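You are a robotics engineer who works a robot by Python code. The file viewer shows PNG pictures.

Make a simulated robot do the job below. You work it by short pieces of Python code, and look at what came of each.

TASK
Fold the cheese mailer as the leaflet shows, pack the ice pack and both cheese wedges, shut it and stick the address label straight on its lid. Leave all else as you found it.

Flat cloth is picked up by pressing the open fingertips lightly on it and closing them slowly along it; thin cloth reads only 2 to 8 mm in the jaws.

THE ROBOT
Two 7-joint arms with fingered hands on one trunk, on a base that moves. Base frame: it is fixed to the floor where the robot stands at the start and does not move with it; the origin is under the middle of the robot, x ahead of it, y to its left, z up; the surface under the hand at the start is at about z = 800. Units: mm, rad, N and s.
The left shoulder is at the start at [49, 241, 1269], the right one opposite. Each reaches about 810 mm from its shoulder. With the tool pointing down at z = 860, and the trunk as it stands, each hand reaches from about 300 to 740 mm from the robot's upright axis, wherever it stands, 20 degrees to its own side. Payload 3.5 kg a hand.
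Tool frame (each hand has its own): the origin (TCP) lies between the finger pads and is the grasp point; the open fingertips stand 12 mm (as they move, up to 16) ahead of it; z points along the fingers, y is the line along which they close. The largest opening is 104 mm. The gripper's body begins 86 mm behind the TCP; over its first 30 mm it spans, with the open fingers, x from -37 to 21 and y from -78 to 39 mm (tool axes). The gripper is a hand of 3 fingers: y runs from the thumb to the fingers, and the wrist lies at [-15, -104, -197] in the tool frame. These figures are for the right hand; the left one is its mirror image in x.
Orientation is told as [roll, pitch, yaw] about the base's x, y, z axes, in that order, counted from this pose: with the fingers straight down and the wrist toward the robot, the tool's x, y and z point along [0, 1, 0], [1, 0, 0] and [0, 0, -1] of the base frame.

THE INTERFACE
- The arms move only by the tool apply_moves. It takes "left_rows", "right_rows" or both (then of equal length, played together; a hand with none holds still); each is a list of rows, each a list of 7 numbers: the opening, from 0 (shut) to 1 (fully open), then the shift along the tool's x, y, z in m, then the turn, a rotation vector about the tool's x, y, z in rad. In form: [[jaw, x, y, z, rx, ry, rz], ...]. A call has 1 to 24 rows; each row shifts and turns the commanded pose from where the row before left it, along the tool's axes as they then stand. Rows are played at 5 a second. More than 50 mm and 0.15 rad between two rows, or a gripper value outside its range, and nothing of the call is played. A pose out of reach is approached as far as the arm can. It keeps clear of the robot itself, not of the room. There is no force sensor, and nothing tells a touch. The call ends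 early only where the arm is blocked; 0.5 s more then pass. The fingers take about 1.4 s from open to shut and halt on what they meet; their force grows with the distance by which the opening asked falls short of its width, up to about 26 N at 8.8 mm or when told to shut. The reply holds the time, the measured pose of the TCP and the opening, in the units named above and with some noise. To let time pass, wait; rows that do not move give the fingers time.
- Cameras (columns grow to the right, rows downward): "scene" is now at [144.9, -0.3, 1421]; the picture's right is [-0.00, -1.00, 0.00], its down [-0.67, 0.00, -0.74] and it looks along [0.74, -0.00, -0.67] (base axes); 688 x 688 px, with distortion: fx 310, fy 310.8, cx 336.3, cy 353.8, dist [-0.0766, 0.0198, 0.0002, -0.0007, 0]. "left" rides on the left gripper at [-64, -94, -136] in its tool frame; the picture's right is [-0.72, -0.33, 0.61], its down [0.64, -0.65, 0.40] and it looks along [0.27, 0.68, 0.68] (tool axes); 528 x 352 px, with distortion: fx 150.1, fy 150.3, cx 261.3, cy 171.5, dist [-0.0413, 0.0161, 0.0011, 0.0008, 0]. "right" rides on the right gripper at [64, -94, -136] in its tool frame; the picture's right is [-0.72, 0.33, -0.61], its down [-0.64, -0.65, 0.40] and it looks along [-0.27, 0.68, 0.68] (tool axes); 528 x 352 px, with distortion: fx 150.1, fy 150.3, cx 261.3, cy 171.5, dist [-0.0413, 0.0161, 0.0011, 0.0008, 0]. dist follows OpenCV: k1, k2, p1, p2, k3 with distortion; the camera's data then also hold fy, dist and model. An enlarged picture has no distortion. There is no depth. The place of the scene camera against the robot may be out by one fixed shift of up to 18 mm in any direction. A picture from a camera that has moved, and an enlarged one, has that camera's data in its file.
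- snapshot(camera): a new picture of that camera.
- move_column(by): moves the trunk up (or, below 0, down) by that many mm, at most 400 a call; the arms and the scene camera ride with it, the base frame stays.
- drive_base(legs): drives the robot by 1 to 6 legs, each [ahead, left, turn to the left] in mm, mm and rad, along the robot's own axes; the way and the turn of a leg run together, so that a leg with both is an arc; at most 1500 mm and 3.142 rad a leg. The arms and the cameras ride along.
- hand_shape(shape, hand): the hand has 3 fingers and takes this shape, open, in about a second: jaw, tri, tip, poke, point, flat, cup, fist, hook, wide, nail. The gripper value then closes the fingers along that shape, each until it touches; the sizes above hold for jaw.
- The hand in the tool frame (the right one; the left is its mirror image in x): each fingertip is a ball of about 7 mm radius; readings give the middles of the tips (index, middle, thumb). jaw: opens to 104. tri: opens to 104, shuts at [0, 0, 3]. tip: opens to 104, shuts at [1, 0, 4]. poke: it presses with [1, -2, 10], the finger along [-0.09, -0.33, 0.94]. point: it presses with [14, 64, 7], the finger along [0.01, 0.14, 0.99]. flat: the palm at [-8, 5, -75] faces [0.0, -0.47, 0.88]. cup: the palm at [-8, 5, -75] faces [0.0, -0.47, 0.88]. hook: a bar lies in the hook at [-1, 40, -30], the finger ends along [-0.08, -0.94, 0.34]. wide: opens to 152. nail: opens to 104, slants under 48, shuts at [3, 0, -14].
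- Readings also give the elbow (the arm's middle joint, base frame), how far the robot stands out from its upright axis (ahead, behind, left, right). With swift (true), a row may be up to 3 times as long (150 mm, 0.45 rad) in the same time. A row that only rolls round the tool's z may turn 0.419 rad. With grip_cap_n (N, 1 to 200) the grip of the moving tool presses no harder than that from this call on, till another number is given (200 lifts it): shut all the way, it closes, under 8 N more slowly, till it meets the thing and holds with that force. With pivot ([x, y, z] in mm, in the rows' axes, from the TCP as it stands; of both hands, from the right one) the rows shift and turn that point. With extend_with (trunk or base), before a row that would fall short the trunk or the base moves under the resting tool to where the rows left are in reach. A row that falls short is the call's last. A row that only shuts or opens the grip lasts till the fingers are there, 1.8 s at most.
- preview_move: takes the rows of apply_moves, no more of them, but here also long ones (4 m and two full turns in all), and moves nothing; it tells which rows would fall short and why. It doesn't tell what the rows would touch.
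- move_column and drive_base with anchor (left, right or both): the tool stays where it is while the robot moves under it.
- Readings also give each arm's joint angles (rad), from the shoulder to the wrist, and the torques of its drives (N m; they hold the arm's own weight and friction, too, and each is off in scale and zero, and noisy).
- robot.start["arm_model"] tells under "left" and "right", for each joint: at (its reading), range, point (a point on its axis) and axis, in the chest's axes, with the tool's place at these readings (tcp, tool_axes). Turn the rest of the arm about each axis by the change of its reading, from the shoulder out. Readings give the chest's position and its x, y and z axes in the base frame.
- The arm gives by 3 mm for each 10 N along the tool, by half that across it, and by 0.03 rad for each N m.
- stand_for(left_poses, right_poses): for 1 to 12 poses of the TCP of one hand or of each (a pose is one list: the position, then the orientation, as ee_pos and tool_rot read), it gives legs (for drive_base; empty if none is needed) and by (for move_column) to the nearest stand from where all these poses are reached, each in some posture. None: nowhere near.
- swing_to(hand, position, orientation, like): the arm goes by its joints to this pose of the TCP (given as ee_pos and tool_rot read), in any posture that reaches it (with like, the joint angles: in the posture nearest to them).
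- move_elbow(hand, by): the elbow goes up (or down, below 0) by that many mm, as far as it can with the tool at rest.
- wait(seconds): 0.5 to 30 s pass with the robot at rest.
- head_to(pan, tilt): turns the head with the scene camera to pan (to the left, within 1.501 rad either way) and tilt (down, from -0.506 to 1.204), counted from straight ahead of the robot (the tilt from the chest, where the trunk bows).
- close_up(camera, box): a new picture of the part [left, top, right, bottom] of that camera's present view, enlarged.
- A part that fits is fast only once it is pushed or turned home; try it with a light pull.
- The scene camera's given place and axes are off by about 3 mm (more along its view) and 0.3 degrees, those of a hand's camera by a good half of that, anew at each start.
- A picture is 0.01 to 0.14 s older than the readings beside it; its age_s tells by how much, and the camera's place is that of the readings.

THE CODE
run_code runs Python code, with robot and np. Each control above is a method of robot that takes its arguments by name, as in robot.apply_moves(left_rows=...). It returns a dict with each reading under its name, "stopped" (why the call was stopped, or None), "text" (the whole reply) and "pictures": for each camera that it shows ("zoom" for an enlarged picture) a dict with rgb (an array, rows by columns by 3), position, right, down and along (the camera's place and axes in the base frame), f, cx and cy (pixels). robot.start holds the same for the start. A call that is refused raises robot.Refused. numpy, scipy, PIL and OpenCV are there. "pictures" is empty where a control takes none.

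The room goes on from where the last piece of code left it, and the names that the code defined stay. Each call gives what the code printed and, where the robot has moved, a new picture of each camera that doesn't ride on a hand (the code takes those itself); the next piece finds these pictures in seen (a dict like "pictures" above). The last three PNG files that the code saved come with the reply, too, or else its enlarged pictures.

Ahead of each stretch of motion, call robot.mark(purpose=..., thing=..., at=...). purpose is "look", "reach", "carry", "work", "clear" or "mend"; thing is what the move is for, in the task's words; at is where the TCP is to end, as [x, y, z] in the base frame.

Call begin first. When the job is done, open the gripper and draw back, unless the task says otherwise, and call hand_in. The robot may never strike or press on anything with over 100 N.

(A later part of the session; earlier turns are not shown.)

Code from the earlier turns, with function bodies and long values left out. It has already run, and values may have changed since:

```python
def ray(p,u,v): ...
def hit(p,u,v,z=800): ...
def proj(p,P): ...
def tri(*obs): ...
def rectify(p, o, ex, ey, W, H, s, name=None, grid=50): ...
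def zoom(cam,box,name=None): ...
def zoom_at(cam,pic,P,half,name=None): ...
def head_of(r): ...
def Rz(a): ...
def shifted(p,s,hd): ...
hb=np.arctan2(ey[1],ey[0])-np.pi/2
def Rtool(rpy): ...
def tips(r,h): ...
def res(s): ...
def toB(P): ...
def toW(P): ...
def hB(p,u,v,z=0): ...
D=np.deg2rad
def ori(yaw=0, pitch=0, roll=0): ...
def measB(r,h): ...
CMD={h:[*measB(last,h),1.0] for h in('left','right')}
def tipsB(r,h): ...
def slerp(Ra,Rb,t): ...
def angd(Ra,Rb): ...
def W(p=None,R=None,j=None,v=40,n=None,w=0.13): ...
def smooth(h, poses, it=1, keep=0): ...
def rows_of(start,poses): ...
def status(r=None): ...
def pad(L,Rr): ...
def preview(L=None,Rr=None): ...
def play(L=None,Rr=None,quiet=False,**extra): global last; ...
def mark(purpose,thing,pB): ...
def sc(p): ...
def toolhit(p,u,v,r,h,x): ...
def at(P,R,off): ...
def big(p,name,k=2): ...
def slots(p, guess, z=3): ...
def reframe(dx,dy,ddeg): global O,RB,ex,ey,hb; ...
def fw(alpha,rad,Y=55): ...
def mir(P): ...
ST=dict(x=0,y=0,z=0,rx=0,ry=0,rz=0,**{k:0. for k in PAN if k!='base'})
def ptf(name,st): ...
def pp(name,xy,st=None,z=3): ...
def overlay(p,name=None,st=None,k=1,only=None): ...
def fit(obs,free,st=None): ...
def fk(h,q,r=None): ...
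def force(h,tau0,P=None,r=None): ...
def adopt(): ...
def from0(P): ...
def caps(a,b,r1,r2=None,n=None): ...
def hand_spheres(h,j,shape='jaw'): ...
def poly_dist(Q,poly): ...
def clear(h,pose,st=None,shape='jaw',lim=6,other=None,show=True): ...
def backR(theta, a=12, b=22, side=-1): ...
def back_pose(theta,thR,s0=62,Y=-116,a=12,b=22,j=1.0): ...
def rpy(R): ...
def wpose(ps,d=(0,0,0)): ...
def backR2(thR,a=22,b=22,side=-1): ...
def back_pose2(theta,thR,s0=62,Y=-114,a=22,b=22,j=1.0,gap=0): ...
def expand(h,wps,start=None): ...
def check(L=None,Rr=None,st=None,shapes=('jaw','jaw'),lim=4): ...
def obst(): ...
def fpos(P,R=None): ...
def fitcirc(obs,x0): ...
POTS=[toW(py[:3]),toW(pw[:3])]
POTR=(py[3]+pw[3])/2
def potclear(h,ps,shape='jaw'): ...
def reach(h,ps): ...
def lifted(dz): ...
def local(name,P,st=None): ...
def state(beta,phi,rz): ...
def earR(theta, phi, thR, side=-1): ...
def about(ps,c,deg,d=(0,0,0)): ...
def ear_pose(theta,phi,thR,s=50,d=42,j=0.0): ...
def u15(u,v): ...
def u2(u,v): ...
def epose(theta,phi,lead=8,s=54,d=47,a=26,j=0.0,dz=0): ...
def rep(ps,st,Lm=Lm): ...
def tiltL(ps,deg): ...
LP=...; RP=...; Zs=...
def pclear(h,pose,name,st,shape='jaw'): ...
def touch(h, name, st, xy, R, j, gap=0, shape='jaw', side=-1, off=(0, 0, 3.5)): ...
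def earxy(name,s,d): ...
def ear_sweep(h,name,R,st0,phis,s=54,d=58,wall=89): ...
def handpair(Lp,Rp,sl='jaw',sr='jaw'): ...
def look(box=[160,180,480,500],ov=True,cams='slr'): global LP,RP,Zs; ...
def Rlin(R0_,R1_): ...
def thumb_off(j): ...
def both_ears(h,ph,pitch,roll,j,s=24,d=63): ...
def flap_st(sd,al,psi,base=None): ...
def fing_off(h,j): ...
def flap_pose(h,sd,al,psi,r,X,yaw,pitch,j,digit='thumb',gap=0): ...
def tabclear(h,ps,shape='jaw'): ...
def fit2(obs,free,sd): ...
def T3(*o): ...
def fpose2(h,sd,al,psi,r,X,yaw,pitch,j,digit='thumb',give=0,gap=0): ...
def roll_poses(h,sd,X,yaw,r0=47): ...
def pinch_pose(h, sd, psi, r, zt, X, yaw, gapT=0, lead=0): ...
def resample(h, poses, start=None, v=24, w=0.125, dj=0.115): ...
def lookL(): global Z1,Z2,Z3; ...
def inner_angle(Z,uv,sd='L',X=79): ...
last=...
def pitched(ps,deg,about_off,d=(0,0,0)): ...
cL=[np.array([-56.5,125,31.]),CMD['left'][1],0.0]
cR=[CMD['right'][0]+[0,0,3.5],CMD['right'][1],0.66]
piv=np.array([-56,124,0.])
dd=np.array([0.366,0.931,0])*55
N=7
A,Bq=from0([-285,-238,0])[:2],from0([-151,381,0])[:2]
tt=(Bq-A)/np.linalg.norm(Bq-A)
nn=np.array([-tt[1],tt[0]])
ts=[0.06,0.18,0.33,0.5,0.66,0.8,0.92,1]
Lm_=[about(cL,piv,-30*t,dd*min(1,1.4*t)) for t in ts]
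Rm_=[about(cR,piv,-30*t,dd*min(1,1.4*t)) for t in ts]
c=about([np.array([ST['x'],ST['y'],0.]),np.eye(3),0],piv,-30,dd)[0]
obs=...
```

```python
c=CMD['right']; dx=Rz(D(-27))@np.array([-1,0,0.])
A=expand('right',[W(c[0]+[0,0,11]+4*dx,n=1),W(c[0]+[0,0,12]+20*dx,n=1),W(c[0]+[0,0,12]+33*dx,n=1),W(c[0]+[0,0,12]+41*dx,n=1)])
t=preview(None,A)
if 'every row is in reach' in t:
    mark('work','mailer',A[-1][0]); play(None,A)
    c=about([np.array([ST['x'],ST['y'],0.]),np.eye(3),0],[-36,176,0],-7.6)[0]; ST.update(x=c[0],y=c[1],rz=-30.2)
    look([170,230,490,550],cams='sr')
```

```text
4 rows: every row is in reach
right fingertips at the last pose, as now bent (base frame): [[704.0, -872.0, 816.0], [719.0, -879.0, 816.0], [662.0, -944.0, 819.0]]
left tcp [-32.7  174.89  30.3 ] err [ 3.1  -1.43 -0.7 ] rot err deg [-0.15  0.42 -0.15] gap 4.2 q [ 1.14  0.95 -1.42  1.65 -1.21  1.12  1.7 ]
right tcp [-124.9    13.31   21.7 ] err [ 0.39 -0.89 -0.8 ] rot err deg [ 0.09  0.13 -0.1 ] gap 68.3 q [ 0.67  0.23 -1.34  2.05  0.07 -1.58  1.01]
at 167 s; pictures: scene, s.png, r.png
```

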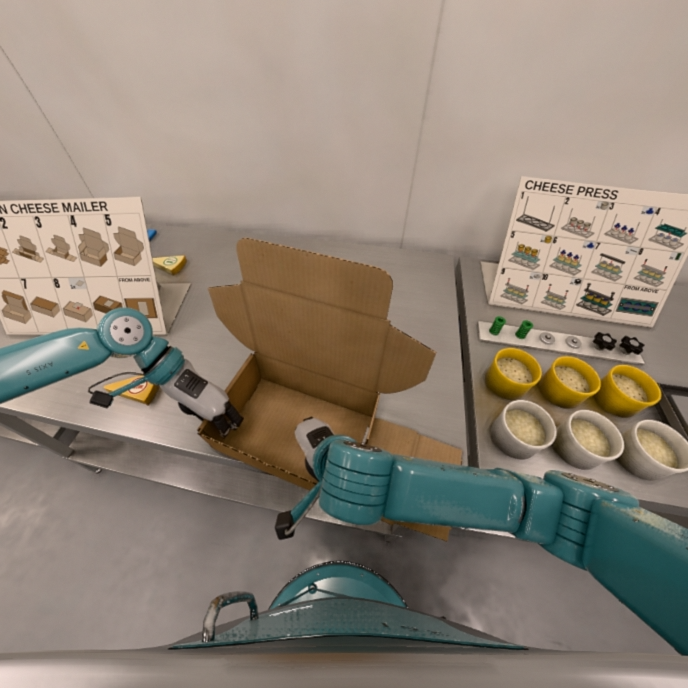

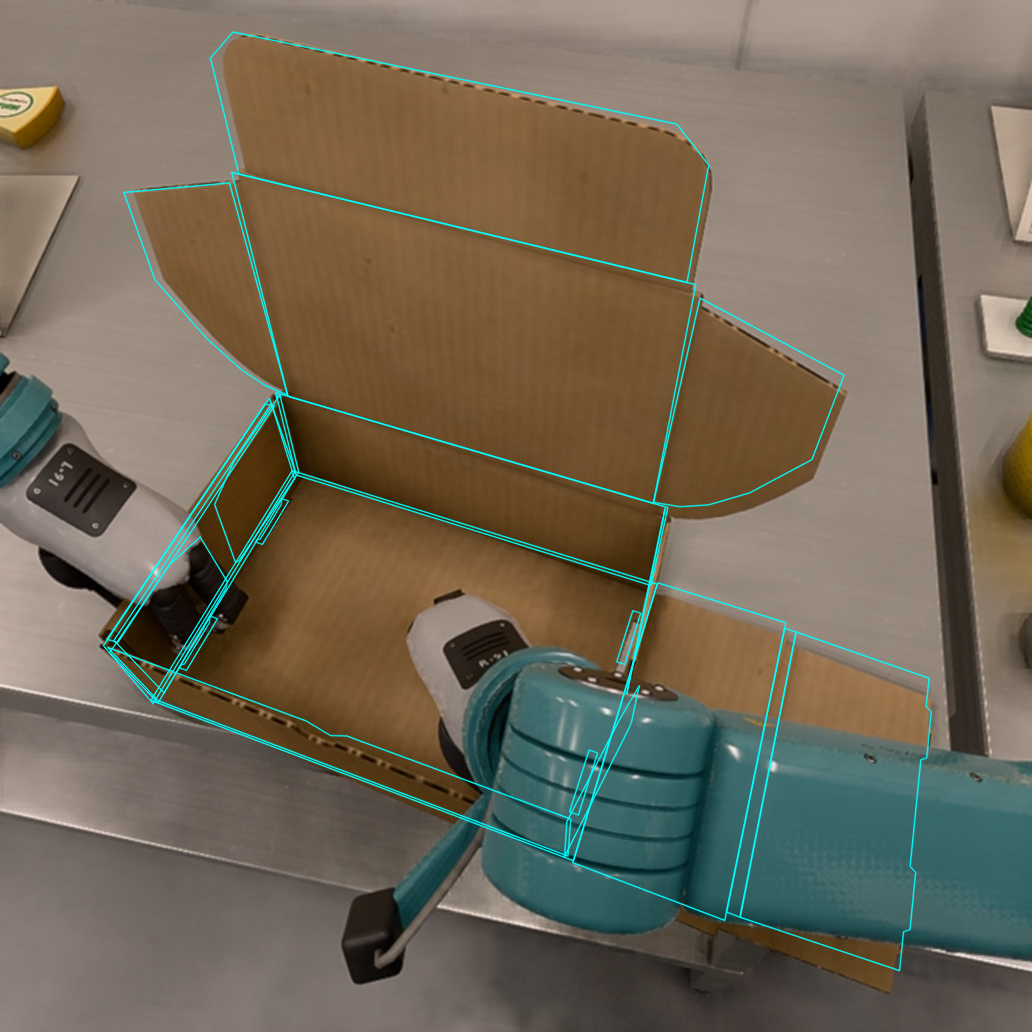

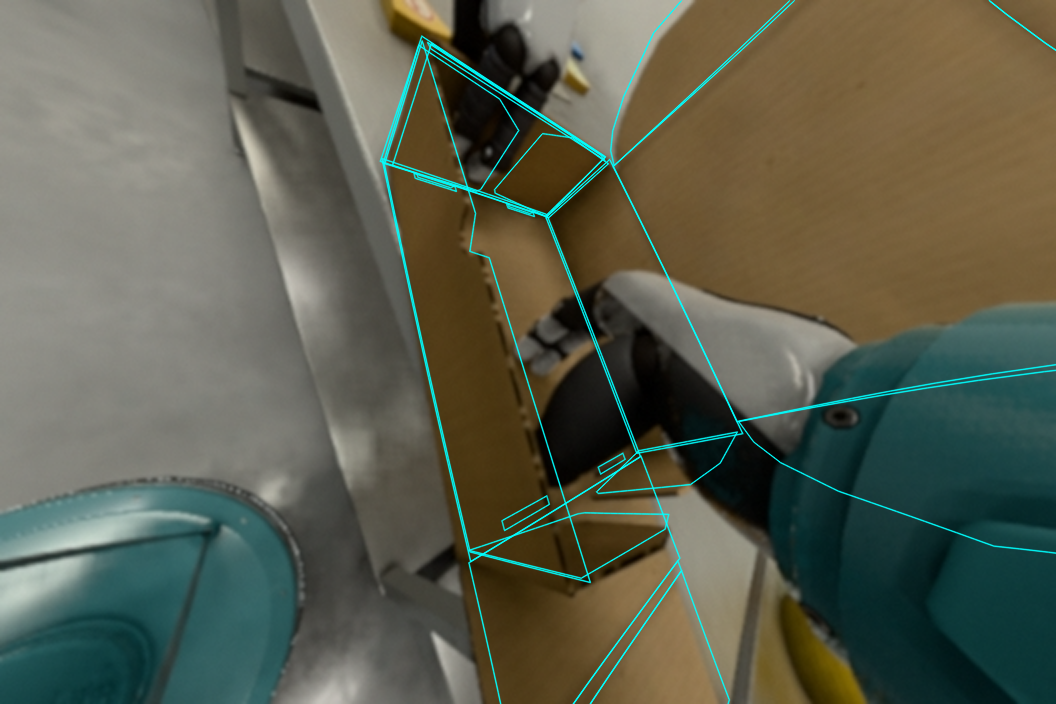

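```python
obs=[(Zs,u15(238,174),'lid',(331,117)),(Zs,u15(697,294),'lid',(331,-117)),(Zs,u15(133,191),'wingL',(300,190)),(Zs,u15(847,392),'wingR',(300,-190)),
(Zs,u15(926,694),'inR',(79,-296)),(Zs,u15(889,992),'inR',(-79,-296)),(Zs,u15(717,935),'sideR',(-86,-210)),(Zs,u15(670,520),'back',(167,-125.5,1.5)),(Zs,u15(281,393),'back',(167,125.5,1.5)),(Zs,u15(104,642),'front',(-165,125.5,1.5)),
(RP,u2(571,593),'front',(-165,-125.5,1.5)),(RP,u2(669,525),'feR',(-148,-205,1.5))]
fit(obs,['x','y','rz','back','lid','front','feR'])
adopt(); obst(); print(CMD)
def edge_line():
    A,Bq=from0([-285,-238,0])[:2],from0([-151,381,0])[:2]; return A,Bq
A_,B_=edge_line(); Xe=lambda Y: A_[0]+(B_[0]-A_[0])*(Y-A_[1])/(B_[1]-A_[1])
print('edge X at Y',[(Y,round(Xe(Y))) for Y in (-296,-129,0,129)])
print('edge pts',hB(Zs,*u15(0,687),0) if True else None, hB(Zs,*u15(740,966),0), hB(Zs,*u15(250,744),0))
print([fk(h,last[h+'_joint angles'])[2][1].round() for h in ('left','right')])
overlay(Zs,'s.png',k=1.5)
```

```text
{'x': -52.4, 'y': 43.6, 'rz': -32.1, 'back': 87.9, 'lid': -2.7, 'front': 87.4, 'feR': 79.1} res [0.91 1.26 0.87 0.22 2.83 0.99 1.05 0.78 0.75 1.11 1.66 0.99]
leaftop [247. 450. 267.]; leafbot [121. 398.   0.]; wedge1 [-27. 311.  30.]; potY [ 253. -357.   30.]; potW [ 135. -385.   30.]; tcorner [ -14. -322.    0.]; tedge [-130.  301.    0.]; tright [ 710. -195.    0.]; press [ 641. -285.  268.]; 
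{'left': [array([-56.43, 121.3 ,  31.  ]), array([[ 1.  ,  0.04,  0.  ],
       [ 0.04, -1.  , -0.03],
       [ 0.  ,  0.03, -1.  ]]), 0.0], 'right': [array([-46.15, -63.59,  22.5 ]), array([[-0.71,  0.71, -0.02],
       [ 0.71,  0.71, -0.02],
       [ 0.  , -0.03, -1.  ]]), 0.66]}
edge X at Y [(-296, -19), (-129, -50), (0, -74), (129, -98)]
edge pts [-113.64  214.87    0.  ] [ -94.73 -225.4     0.  ] [-88.84  59.84   0.  ]
[array([-375.,   22.,  409.]), array([-200., -426.,  409.])]
at 167 s; pictures: s.png
```

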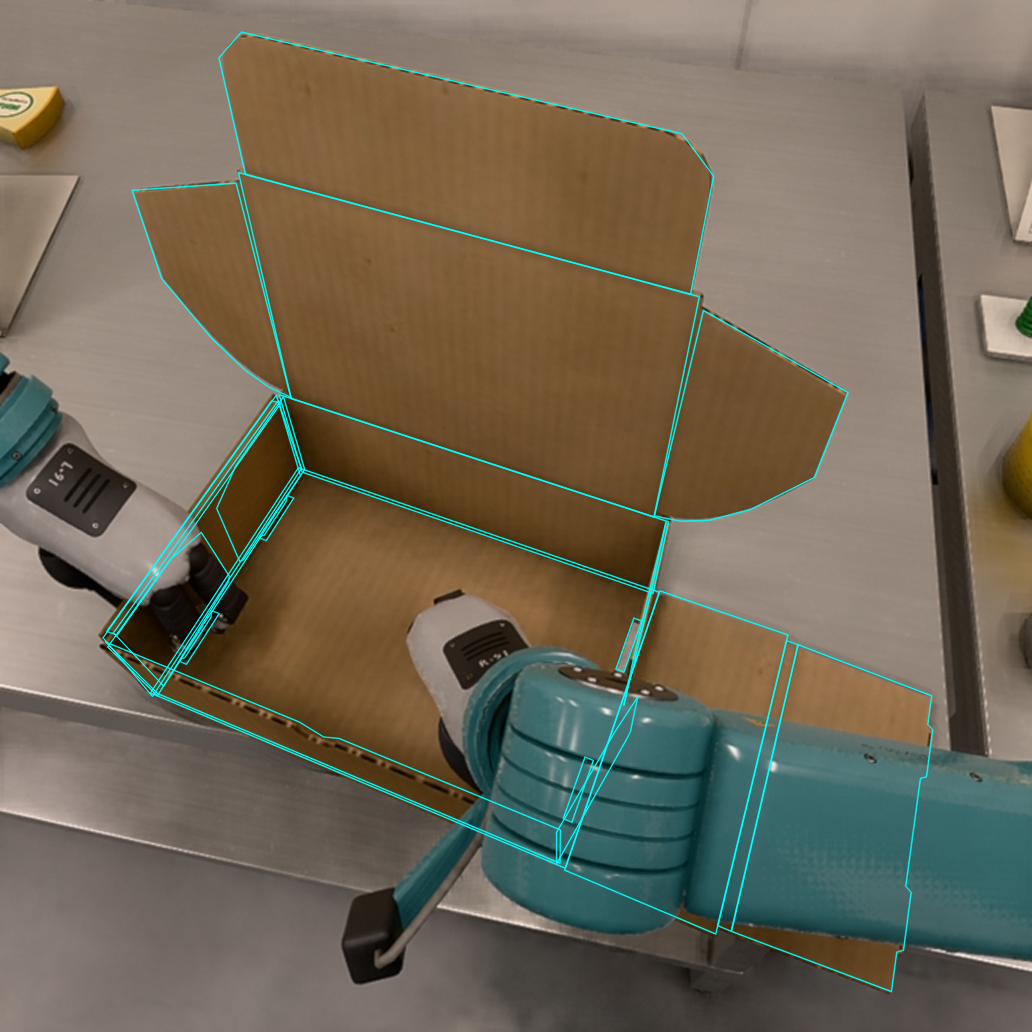

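```python
ST.update(front=86,feR=79,beR=85)
Lhold=[np.array([-26,58,7.]),ori(-62,-1.5),0.66]; Lm=[Lhold[0]+[1,-2,7],Lhold[1],0.66]
planR=[(0,0,66,66,48,0.7,0),(9,5,66,66,48,0.7,0),(20,9,66,68,47,0.7,1),(33,11,64,70,46,0.66,2),(48,12,60,73,44,0.6,3),(64,12,56,77,42,0.55,4),(79,13,52,81,40,0.5,5),(90,16,50,85,38,0.5,6),(91,32,49,88,38,0.5,6),(91,48,49,90,38,0.5,5),(91,62,48,90,38,0.48,4),(91,72,47,90,38,0.34,3),(91,77,47,90,36,0.16,2),(91,80,47,90,32,0.0,0)]
PR=[fpose2('right','R',al,psi,r,-54,yaw,pt,j,give=gv) for al,psi,r,yaw,pt,j,gv in planR]
PR3=roll_poses('right','R',-54,90)
PR4=[pinch_pose('right','R',*a,-54,90,g,ld) for a,g,ld in [((100,60,66),5,0),((112,59,48),1,0),((124,58,40),0,2),((136,57,35),0,4),((148,56,32),0,6),((158,55,30),0,10)]]
for ps,st in PR+PR3+PR4: print(round(st['sideR']),round(st['inR']*2),ps[0].round(),round(ps[2],2),reach('right',ps),tabclear('right',ps),{k:v for k,v in clear('right',ps,st,'jaw',4,Lm,False).items() if 'table' not in k and 'inR' not in k})
s0=flap_pose('right','R',0,0,66,-54,66,48,0.7,gap=4)[0]; z=s0[1][:,2]
c1=CMD['right']; c0=CMD['left']
Rr=resample('right',[[np.array([-38,-62,60.]),c1[1],0.66],[np.array([-38,-66,108.]),slerp(c1[1],s0[1],0.08),0.66],[np.array([-42,-120,122.]),slerp(c1[1],s0[1],0.3),0.68],[np.array([-55,-200,112.]),slerp(c1[1],s0[1],0.65),0.7],[s0[0]-100*z+[0,0,8],s0[1],0.7]],v=38)
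Rr=smooth('right',Rr); Rr+=expand('right',[W(s0[0]-70*z,n=1),W(s0[0]-40*z,n=1),W(s0[0],n=2)],Rr[-1])
L=expand('left',[W(c0[0]+[0,2,0],j=0.22,n=2),W([-54,123,66],j=0.33,n=1),W([-48,118,104],slerp(c0[1],Lhold[1],0.15),0.44,n=1),W([-38,92,114],slerp(c0[1],Lhold[1],0.4),0.55,n=1),W([-28,62,104],slerp(c0[1],Lhold[1],0.7),0.66,n=1),W([-26,58,66],Lhold[1],n=2),W([-26,58,26],n=1),W(Lhold[0],n=2)])
check(L,Rr,ST,lim=5)
t=preview(L,Rr); t=preview(L,Rr+resample('right',[p[0] for p in PR[1:]+PR3+PR4],Rr[-1]))
```

```text
0 0 [ -43. -258.   -0.] 0.7 366 22.6 {'hands': 228.7}
9 5 [ -43. -261.   42.] 0.7 326 26.4 {'hands': 232.4}
20 9 [ -43. -251.   83.] 0.7 284 51.3 {'hands': 224.9}
33 11 [ -44. -230.  119.] 0.66 248 83.8 {'hands': 211.3}
48 12 [ -46. -198.  145.] 0.6 223 111.5 {'hands': 189.9}
64 12 [ -48. -162.  162.] 0.55 216 129.2 {'hands': 164.3}
79 13 [ -50. -125.  167.] 0.5 228 136.4 {'hands': 135.9}
90 16 [-51. -93. 166.] 0.5 247 136.3 {'hands': 110.4}
91 32 [-53. -77. 161.] 0.5 264 131.5 {'hands': 95.7}
91 48 [-54. -65. 153.] 0.5 279 123.4 {'hands': 82.0}
91 62 [-54. -58. 142.] 0.48 290 113.2 {'hands': 69.9}
91 72 [-54. -60. 129.] 0.34 296 104.8 {'hands': 64.3}
91 77 [-54. -66. 119.] 0.16 297 100.2 {'hands': 66.9}
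91 80 [-54. -73. 110.] 0.0 295 96.5 {'hands': 74.8}
91 81 [-54. -72. 108.] 0.0 291 95.7 {'hands': 73.1}
91 82 [-54. -71. 107.] 0.0 294 94.9 {'hands': 71.7}
91 83 [-54. -70. 106.] 0.0 303 94.7 {'hands': 69.7}
91 84 [-54. -69. 105.] 0.0 318 94.5 {'hands': 65.5}
91 85 [-54. -75. 106.] 0.12 328 93.4 {'hands': 62.4}
91 86 [-54. -83. 106.] 0.3 325 92.3 {'hands': 62.8}
91 88 [-54. -92. 105.] 0.48 319 90.0 {'hands': 63.8}
91 90 [ -54. -100.  104.] 0.64 310 87.8 {'hands': 65.1}
91 93 [ -54. -104.   97.] 0.7 298 84.5 {'hands': 67.2}
90 100 [ -54. -104.   79.] 0.65 289 59.7 {'hands': 70.3}
90 112 [ -54. -103.   63.] 0.61 298 41.7 {'thumb-sideR': 2.9, 'ttip-sideR': 1.2, 'hands': 72.0}
90 124 [ -54. -105.   53.] 0.52 303 34.0 {'ttip-feR': 2.7, 'thumb-sideR': 0.8, 'ttip-sideR': -0.8, 'hands': 77.0}
90 136 [ -54. -108.   46.] 0.43 306 29.3 {'thumb-feR': 3.0, 'ttip-feR': 1.7, 'thumb-sideR': -0.5, 'ttip-sideR': -1.8, 'hands': 81.8}
90 148 [ -54. -112.   40.] 0.31 308 26.3 {'thumb-feR': 1.6, 'ttip-feR': 0.7, 'thumb-sideR': -1.9, 'ttip-sideR': -2.8, 'hands': 85.2}
90 158 [ -54. -116.   36.] 0.19 309 24.4 {'thumb-feR': -0.6, 'ttip-feR': -1.4, 'thumb-sideR': -4.1, 'ttip-sideR': -4.9, 'hands': 90.4}
15 rows {'r:ttip-table': (-48.9, 14), 'r:thumb-table': (-45.3, 14), 'l:mtip-base': (-7.0, 10), 'l:itip-base': (-7.0, 10), 'l:mtip-table': (-5.1, 10), 'r:cam-table': (-5.1, 14), 'l:ttip-base': (-4.7, 10), 'l:itip-table': (-4.6, 10), 'l:ttip-sideL': (-2.4, 0), 'l:thumb-sideL': (-2.3, 0), 'l:index-base': (-2.1, 10), 'l:middle-base': (-2.1, 10), 'l:ttip-table': (-1.7, 10), 'r:flange-table': (-1.1, 14), 'l:thumb-base': (0.8, 10), 'l:index-table': (0.9, 10), 'l:middle-table': (0.9, 10), 'l:ttip-feL': (1.1, 0), 'l:thumb-feL': (1.2, 0), 'l:thumb-table': (3.8, 10), 'r:thumb-inR': (4.0, 14), 'l:mtip-inL': (4.1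, 0), 'l:thumb-topL': (4.5, 0), 'l:ttip-inL': (4.5, 0), 'l:thumb-inL': (4.7, 0), 'l:itip-inL': (4.7, 0), 'l:hands': (104.3, 0)}
15 rows: right hand would fall short: row 3, 4, 5, 6, 7, 8, 9, 10, 11 (row 3: the arm would meet the robot's body; short by 6.0 mm and 0.017 rad; another posture of the arm reaches the last pose; with extend_with the robot looks for a place from which the rows are in reach)
left fingertips at the last pose, as now bent (base frame): [[683.0, -797.0, 802.0], [697.0, -787.0, 802.0], [677.0, -778.0, 803.0]]
right fingertips at the last pose, as now bent (base frame): [[727.0, -1069.0, 819.0], [743.0, -1073.0, 819.0], [720.0, -1125.0, 758.0]]
51 rows: right hand would fall short: row 1, 2, 3, 4, 5, 6, 7, 8, 9, 10, 11, 12, 13, 14, 15, 16, 17 (row 1: the arm would meet the robot's body; short by 10.0 mm and 0.017 rad; another posture of the arm reaches the last pose; with extend_with the robot looks for a place from which the rows are in reach)
left fingertips at the last pose, as now bent (base frame): [[684.0, -797.0, 802.0], [697.0, -787.0, 802.0], [677.0, -778.0, 803.0]]
right fingertips at the last pose, as now bent (base frame): [[674.0, -923.0, 837.0], [691.0, -920.0, 837.0], [696.0, -1003.0, 827.0]]
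at 167 s; pictures: scene
```

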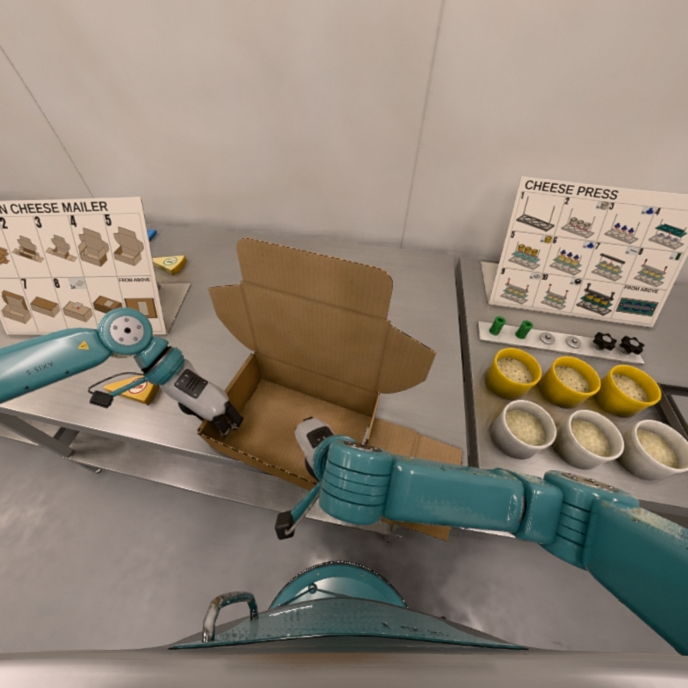

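```python
def robotB():
    x,y,hd=last['robot x, y, heading']; return toB([x,y,800])[:2],hd-hb
def leg_to(PB,hB_):
    P0,h0=robotB(); d=np.array(PB)-P0; th=hB_-h0
    a=-(h0+th/2); v=np.array([d[0]*np.cos(a)-d[1]*np.sin(a),d[0]*np.sin(a)+d[1]*np.cos(a)])
    if abs(th)>1e-3: v*=(th/2)/np.sin(th/2)
    return [float(v[0]),float(v[1]),float(th)]
print(robotB()); lg=leg_to([-462,-50],D(10)); print(lg)
err0={h:(measB(last,h)[0]-CMD[h][0]) for h in('left','right')}; m0={h:measB(last,h) for h in('left','right')}
mark('reach','right side wall of the mailer',CMD['right'][0])
last=robot.drive_base(legs=[lg],anchor='both'); print(last['stopped'],robotB()); status()
```

```text
(array([-348.37, -225.52]), np.float64(0.37215655170547823))
[-62.12570604548241, 200.00325785139262, -0.19762362650604529]
None (array([-461.08,  -50.52]), np.float64(0.17115655170547828))
left tcp [-54.9  123.22  30.8 ] err [ 1.54  1.92 -0.2 ] rot err deg [-0.13  0.28  0.14] gap 3.6 q [ 1.19  0.69 -1.46  1.63 -1.41  0.93  2.15]
right tcp [-47.5  -61.07  21.9 ] err [-1.35  2.52 -0.6 ] rot err deg [ 0.17 -0.01  0.02] gap 68.2 q [ 0.76  0.69 -1.19  2.1   0.47 -1.17  0.68]
at 172 s; pictures: scene
```

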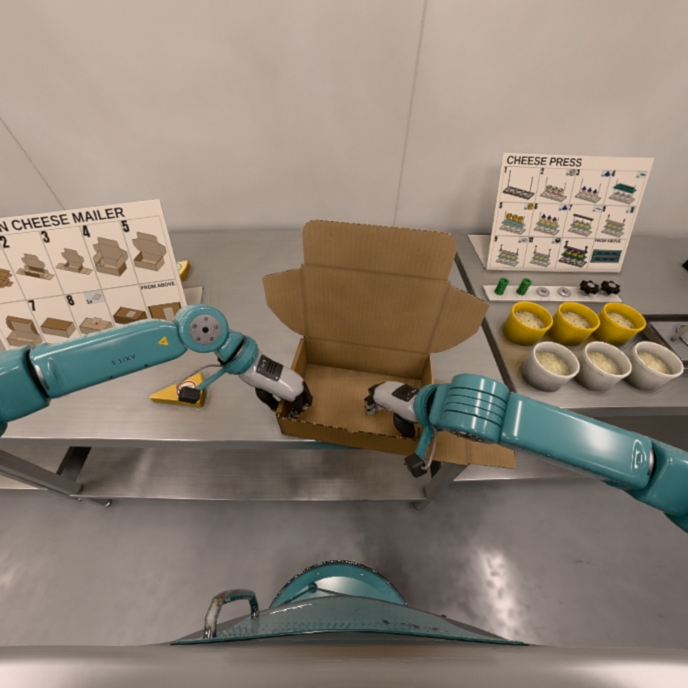

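```python
for h in('left','right'):
    CMD[h][0]=CMD[h][0]+(measB(last,h)[0]-m0[h][0])*np.array([1,1,0])
Zs=sc(zoom('scene',[240,210,530,500])); big(Zs,'s.png',1.5); overlay(Zs,'s2.png',k=1.5)
RP=robot.snapshot(camera='right')['pictures']['right']; overlay(RP,'r.png',k=2)
```

```text
at 172 s; pictures: s.png, s2.png, r.png
```

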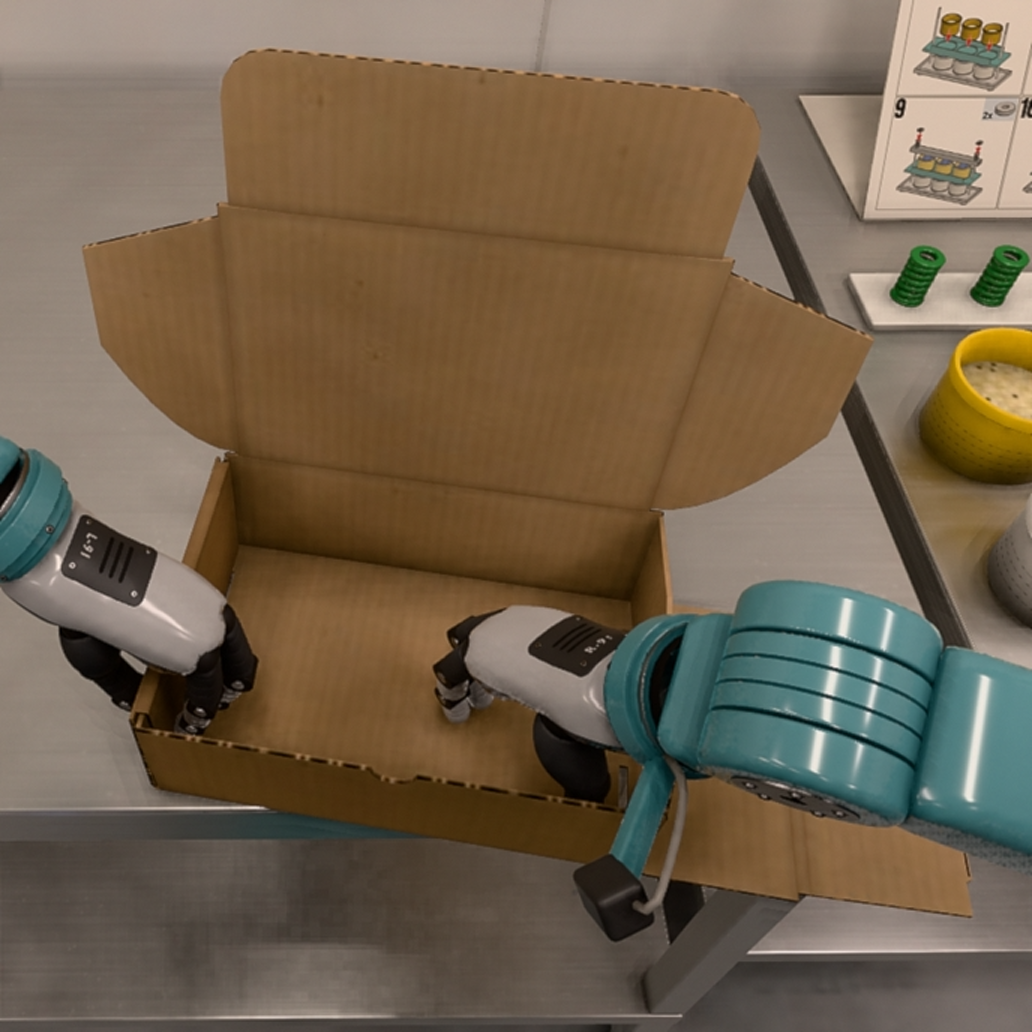

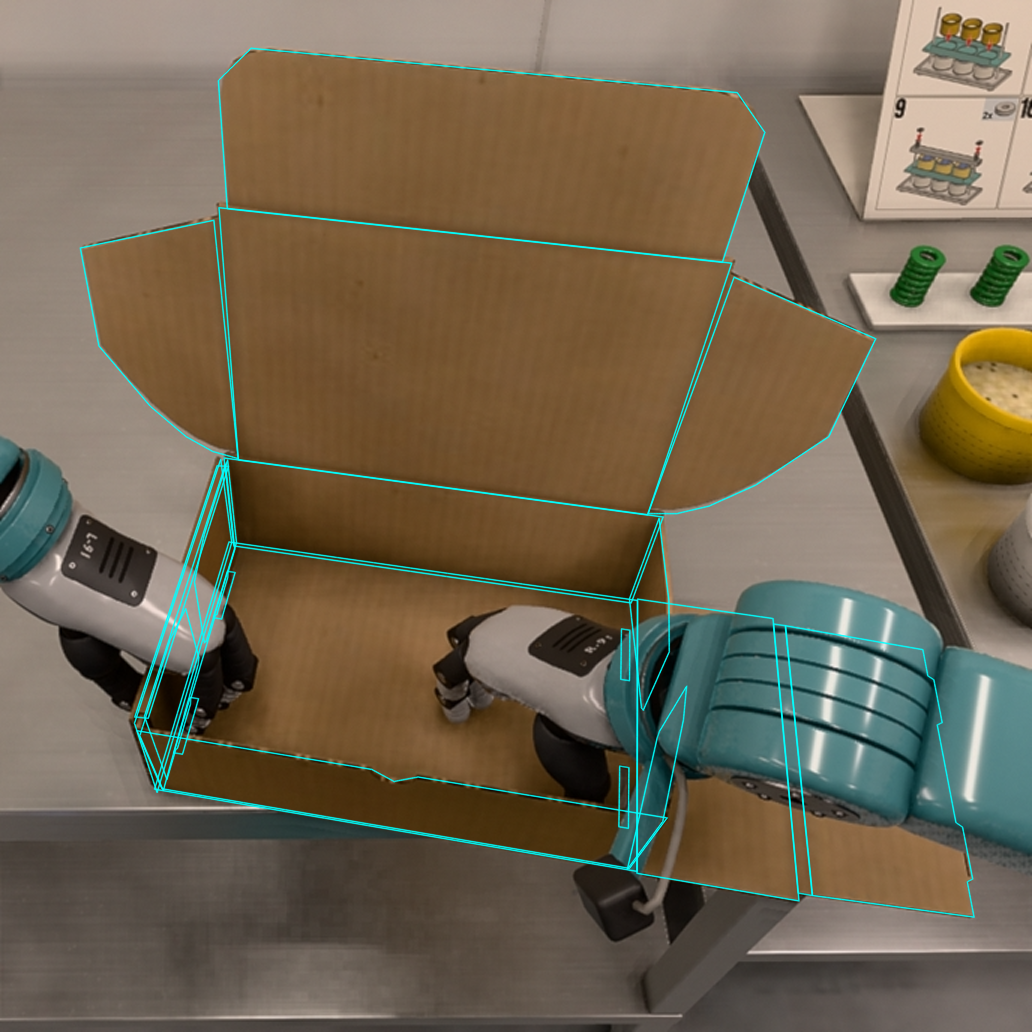

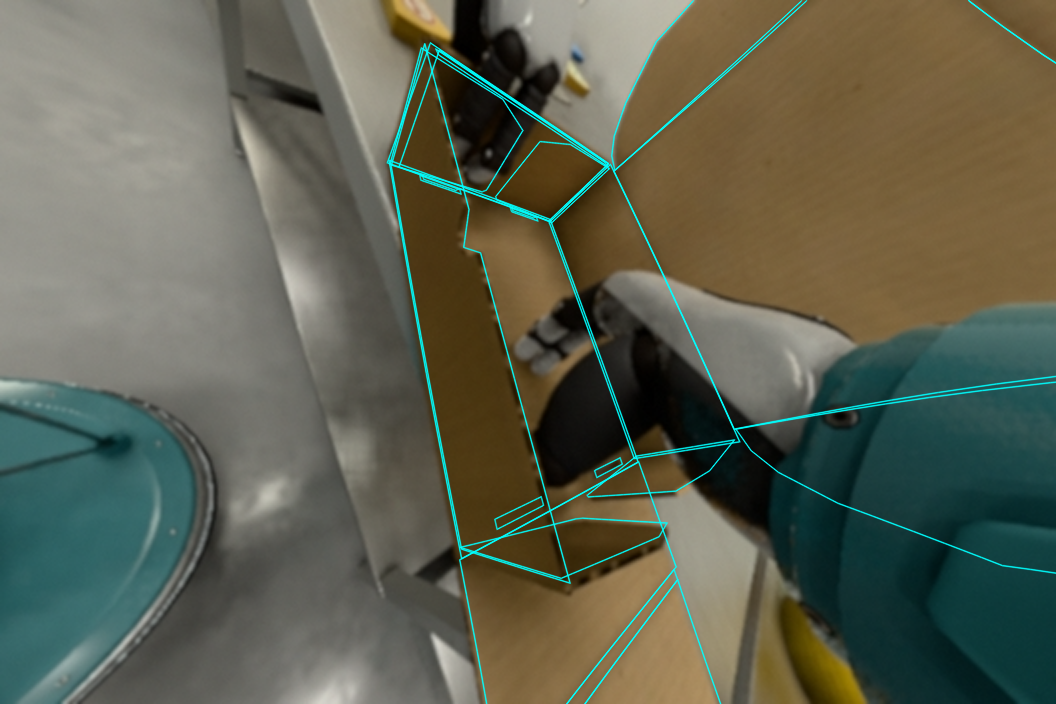

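```python
ST.update(y=0.8,x=0.3)
PR=[fpose2('right','R',al,psi,r,-54,yaw,pt,j,give=gv) for al,psi,r,yaw,pt,j,gv in planR]
PR3=roll_poses('right','R',-54,90)
PR4=[pinch_pose('right','R',*a,-54,90,g,ld) for a,g,ld in [((100,60,66),5,0),((112,59,48),1,0),((124,58,40),0,2),((136,57,35),0,4),((148,56,32),0,6),((158,55,30),0,10)]]
s0=flap_pose('right','R',0,0,66,-54,66,48,0.7,gap=4)[0]; z=s0[1][:,2]
c1=CMD['right']; c0=CMD['left']
Rr=resample('right',[[np.array([-38,-62,60.]),c1[1],0.66],[np.array([-38,-66,108.]),slerp(c1[1],s0[1],0.08),0.66],[np.array([-42,-120,122.]),slerp(c1[1],s0[1],0.3),0.68],[np.array([-55,-200,112.]),slerp(c1[1],s0[1],0.65),0.7],[s0[0]-100*z+[0,0,8],s0[1],0.7]],v=38)
Rr=smooth('right',Rr); Rr+=expand('right',[W(s0[0]-70*z,n=1),W(s0[0]-40*z,n=1),W(s0[0],n=2)],Rr[-1])
L=expand('left',[W(c0[0]+[0,1,0],j=0.22,n=2),W([-54,126,40],j=0.33,n=1),W([-52,125,72],j=0.44,n=1),W([-48,120,106],slerp(c0[1],Lhold[1],0.15),0.55,n=1),W([-38,92,116],slerp(c0[1],Lhold[1],0.4),0.66,n=1),W([-28,62,106],slerp(c0[1],Lhold[1],0.7),0.66,n=1),W([-26,58,66],Lhold[1],n=2),W([-26,58,26],n=1),W(Lhold[0],n=2)])
check(L,Rr,ST,lim=3)
t=preview(L,Rr); t2=preview(L,Rr+resample('right',[p[0] for p in PR[1:]+PR3+PR4],Rr[-1]))
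if 'every row is in reach' in t and 'every row is in reach' in t2:
    mark('reach','right side wall of the mailer',Rr[-1][0]); play(L,Rr)
    look([240,210,530,500])
```

```text
15 rows {'r:ttip-table': (-48.9, 14), 'r:thumb-table': (-45.3, 14), 'l:mtip-base': (-7.0, 11), 'l:itip-base': (-7.0, 11), 'l:mtip-table': (-5.1, 11), 'r:cam-table': (-5.1, 14), 'l:ttip-base': (-4.7, 11), 'l:itip-table': (-4.6, 11), 'l:ttip-sideL': (-2.2, 0), 'l:thumb-sideL': (-2.1, 0), 'l:index-base': (-2.1, 11), 'l:middle-base': (-2.1, 11), 'l:ttip-table': (-1.7, 11), 'r:flange-table': (-1.1, 14), 'l:thumb-base': (0.8, 11), 'l:index-table': (0.9, 11), 'l:middle-table': (0.9, 11), 'l:ttip-feL': (1.3, 0), 'l:thumb-feL': (1.4, 0), 'l:hands': (104.6, 0)}
15 rows: every row is in reach
left fingertips at the last pose, as now bent (base frame): [[685.0, -797.0, 802.0], [698.0, -787.0, 802.0], [677.0, -778.0, 804.0]]
right fingertips at the last pose, as now bent (base frame): [[728.0, -1070.0, 820.0], [745.0, -1074.0, 820.0], [722.0, -1126.0, 758.0]]
51 rows: every row is in reach
left fingertips at the last pose, as now bent (base frame): [[685.0, -797.0, 802.0], [699.0, -787.0, 802.0], [677.0, -778.0, 804.0]]
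right fingertips at the last pose, as now bent (base frame): [[676.0, -924.0, 838.0], [692.0, -921.0, 838.0], [697.0, -1004.0, 827.0]]
left tcp [-21.97  55.7   14.3 ] err [ 4.03 -2.3   7.3 ] rot err deg [-1.07 -0.57 -0.1 ] gap 70.1 q [ 1.01  0.51 -1.31  1.66 -2.03  0.9   2.92]
right tcp [ -41.7 -258.3   -9.1] err [ 0.91 -1.02 -1.5 ] rot err deg [ 0.1  -0.09  0.03] gap 71.7 q [-0.01  1.02 -0.57  1.43 -0.09  0.92  0.74]
at 177 s; pictures: scene, s.png, l.png, r.png
```

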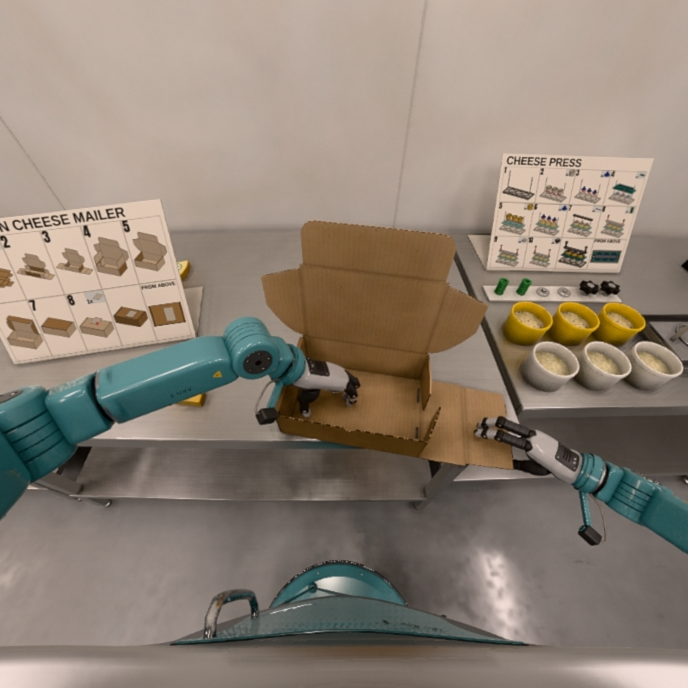

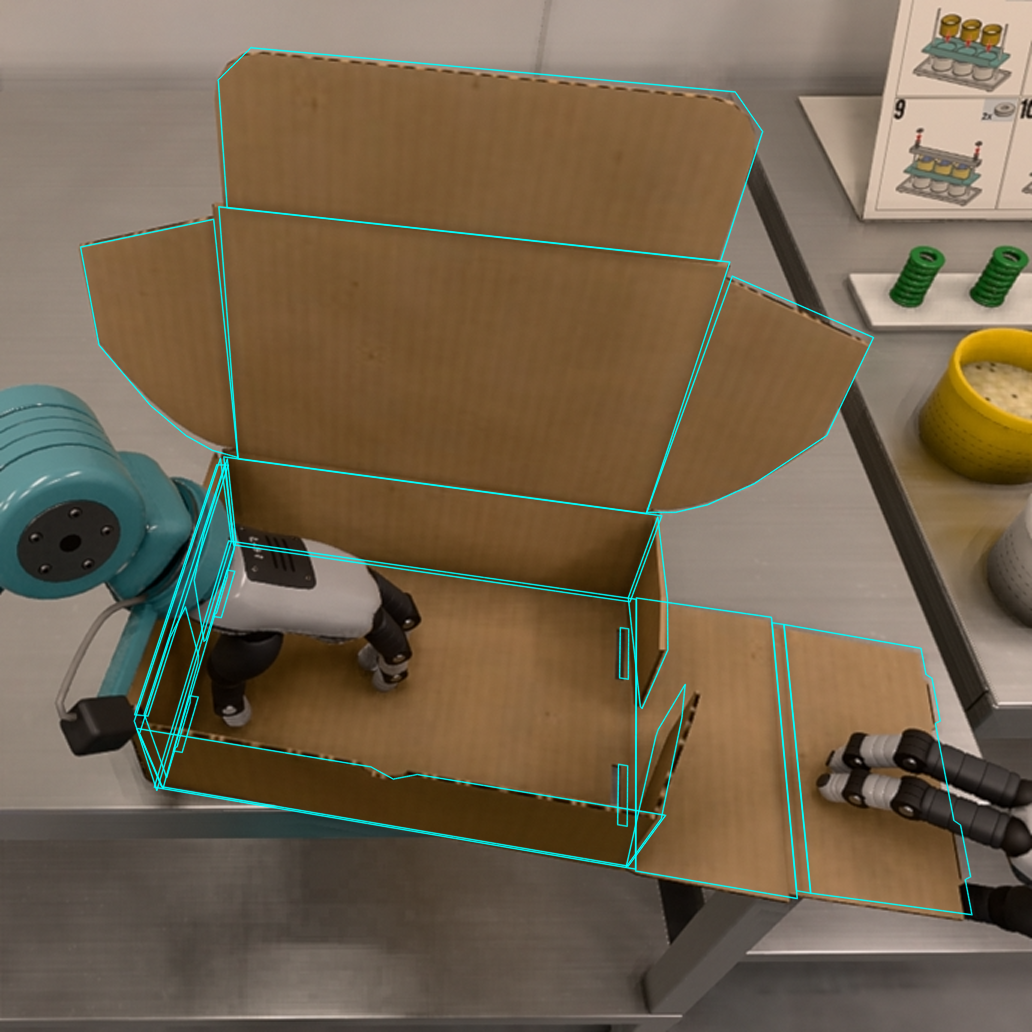

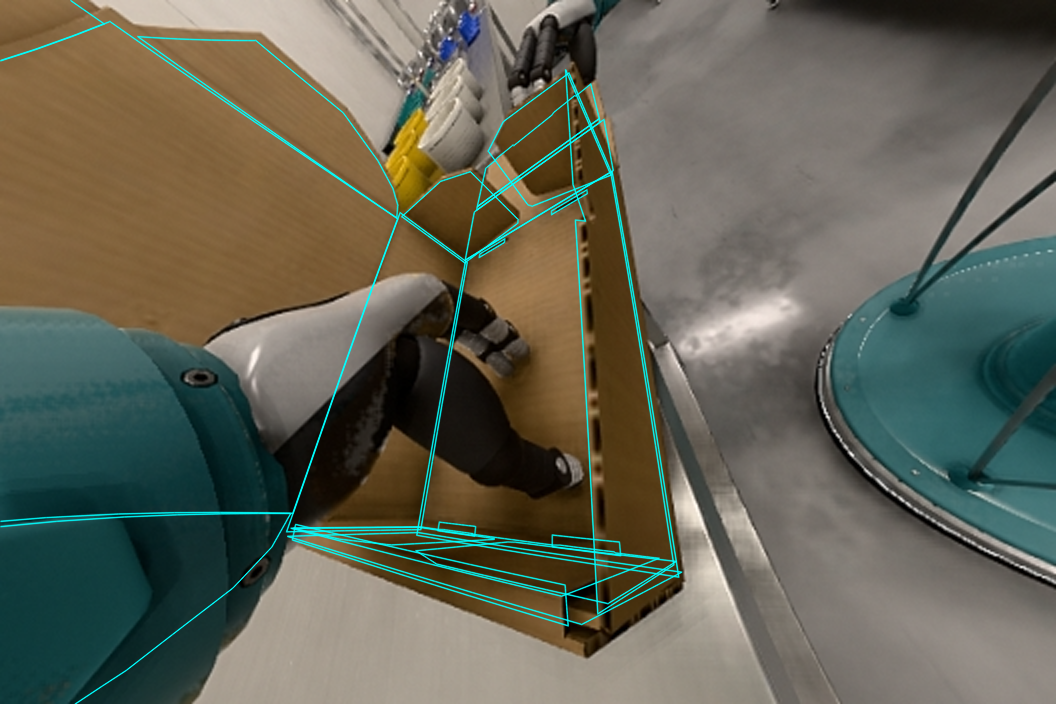

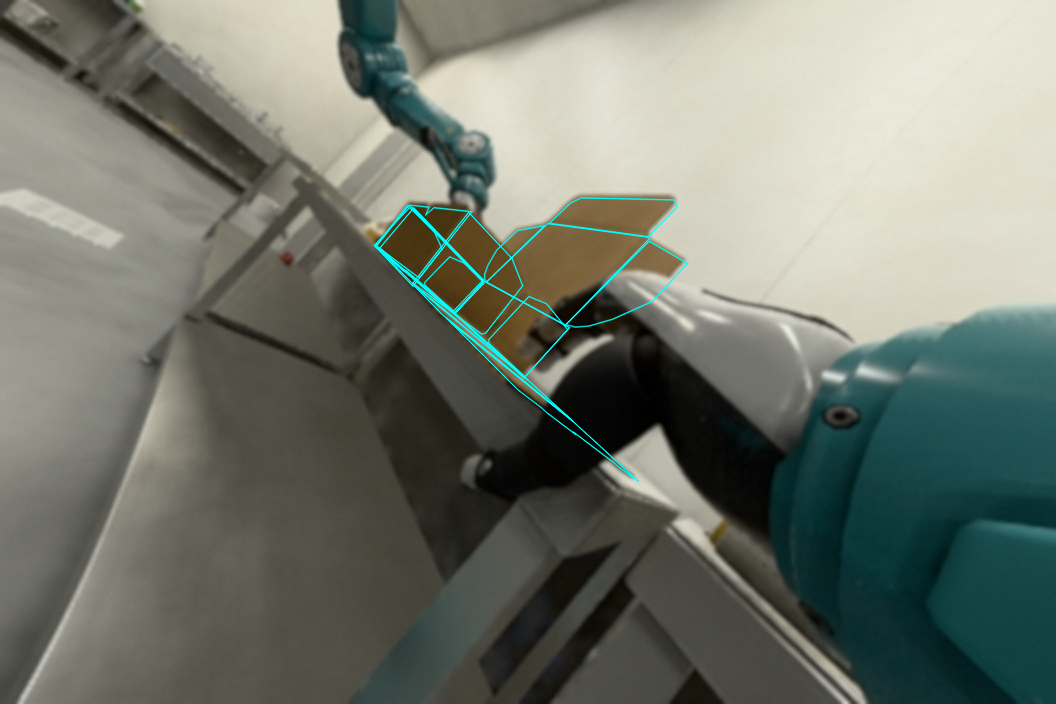

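```python
Z1=sc(zoom('scene',[390,370,470,470])); big(Z1,'s.png',1.5)
Z2=zoom('left',[190,20,340,120]); big(Z2,'l.png',2); print(Z1['rgb'].shape)
```

```text
(688, 688, 3)
at 177 s; pictures: s.png, l.png
```

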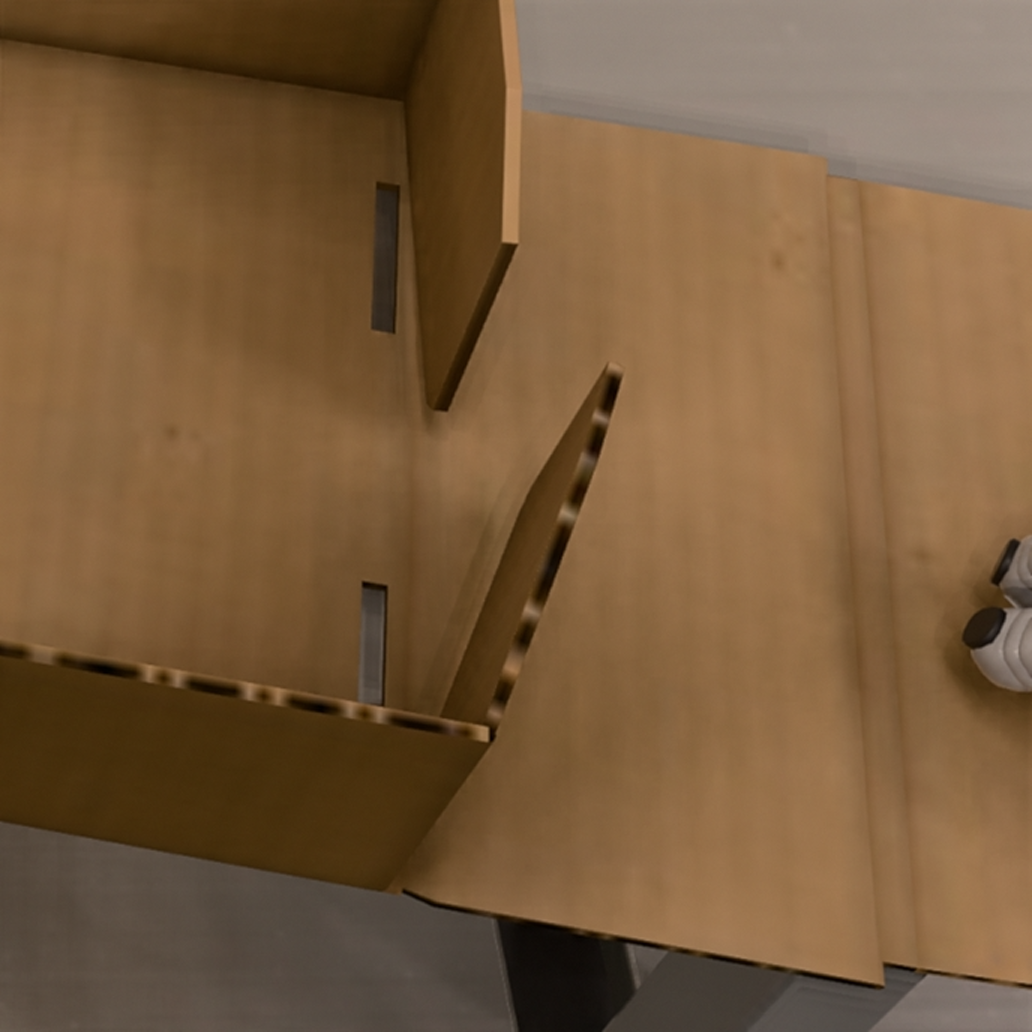

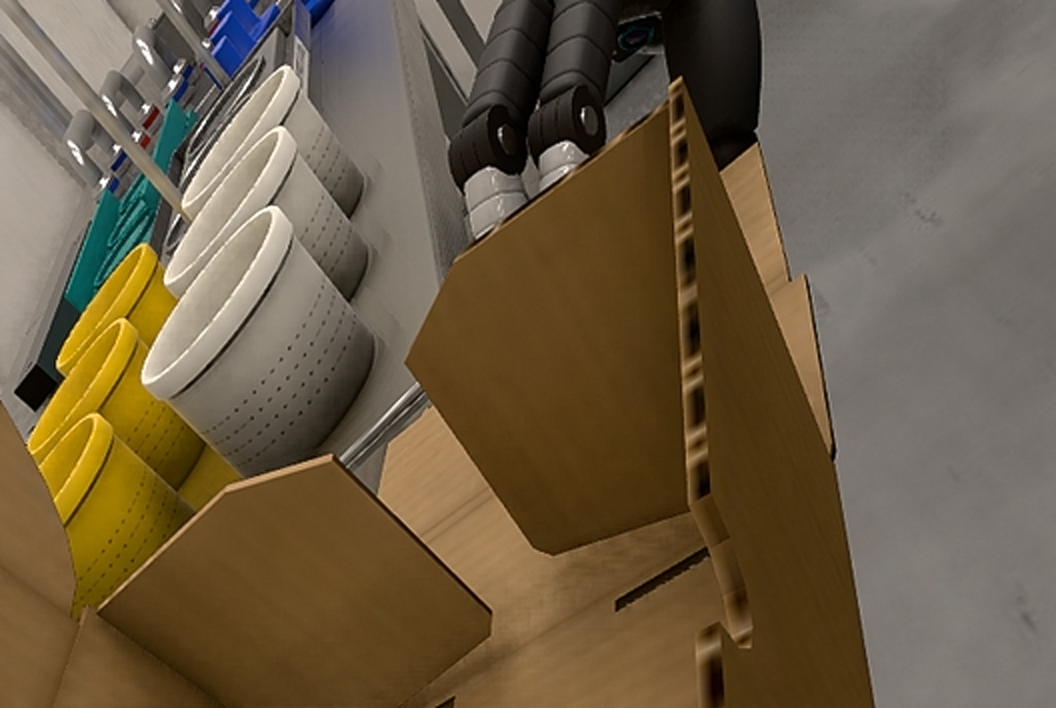

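```python
obs=[(Z1,u15(385,258),'base',(45,-122)),(Z1,u15(374,584),'base',(-27.5,-122)),(Z1,u15(826,159),'sideR',(86,-210)),(Z1,u15(882,986),'sideR',(-86,-210)),(Z1,u15(489,734),'front',(-165,-125.5,1.5)),(Z1,u15(616,367),'feR',(-148,-205,1.5)),(Z1,u15(509,243),'beR',(150,-205,1.5)),(Z1,u15(438,408),'beR',(90,-205,1.5)),
(Z2,u2(678,80),'front',(-165,-125.5,1.5)),(Z2,u2(407,362),'feR',(-148,-205)),(Z2,u2(333,457),'beR',(150,-205)),(Z2,u2(491,613),'beR',(90,-205)),(Z2,u2(616,605),'base',(-27.5,-122)),(Z2,u2(89,609),'back',(167,-125.5)),(Z2,u2(535,549),'feR',(-90,-205))]
fit(obs,['x','y','rz','front','back','feR','beR'])
print(pp('feR',(-87,-202,1.5)),pp('feR',(-160,-180,1.5)))
```

```text
{'x': -1.2, 'y': 3.4, 'rz': -0.7, 'front': 86.0, 'back': 87.0, 'feR': 72.1, 'beR': 84.8} res [0.88 1.78 0.64 1.5  2.89 2.73 2.33 3.29 1.84 1.24 3.08 4.73 2.5  2.1  2.18]
[ -15.61 -145.42    8.52] [ -41.44 -138.33   79.9 ]
at 177 s; pictures: none, as the robot has not moved
```

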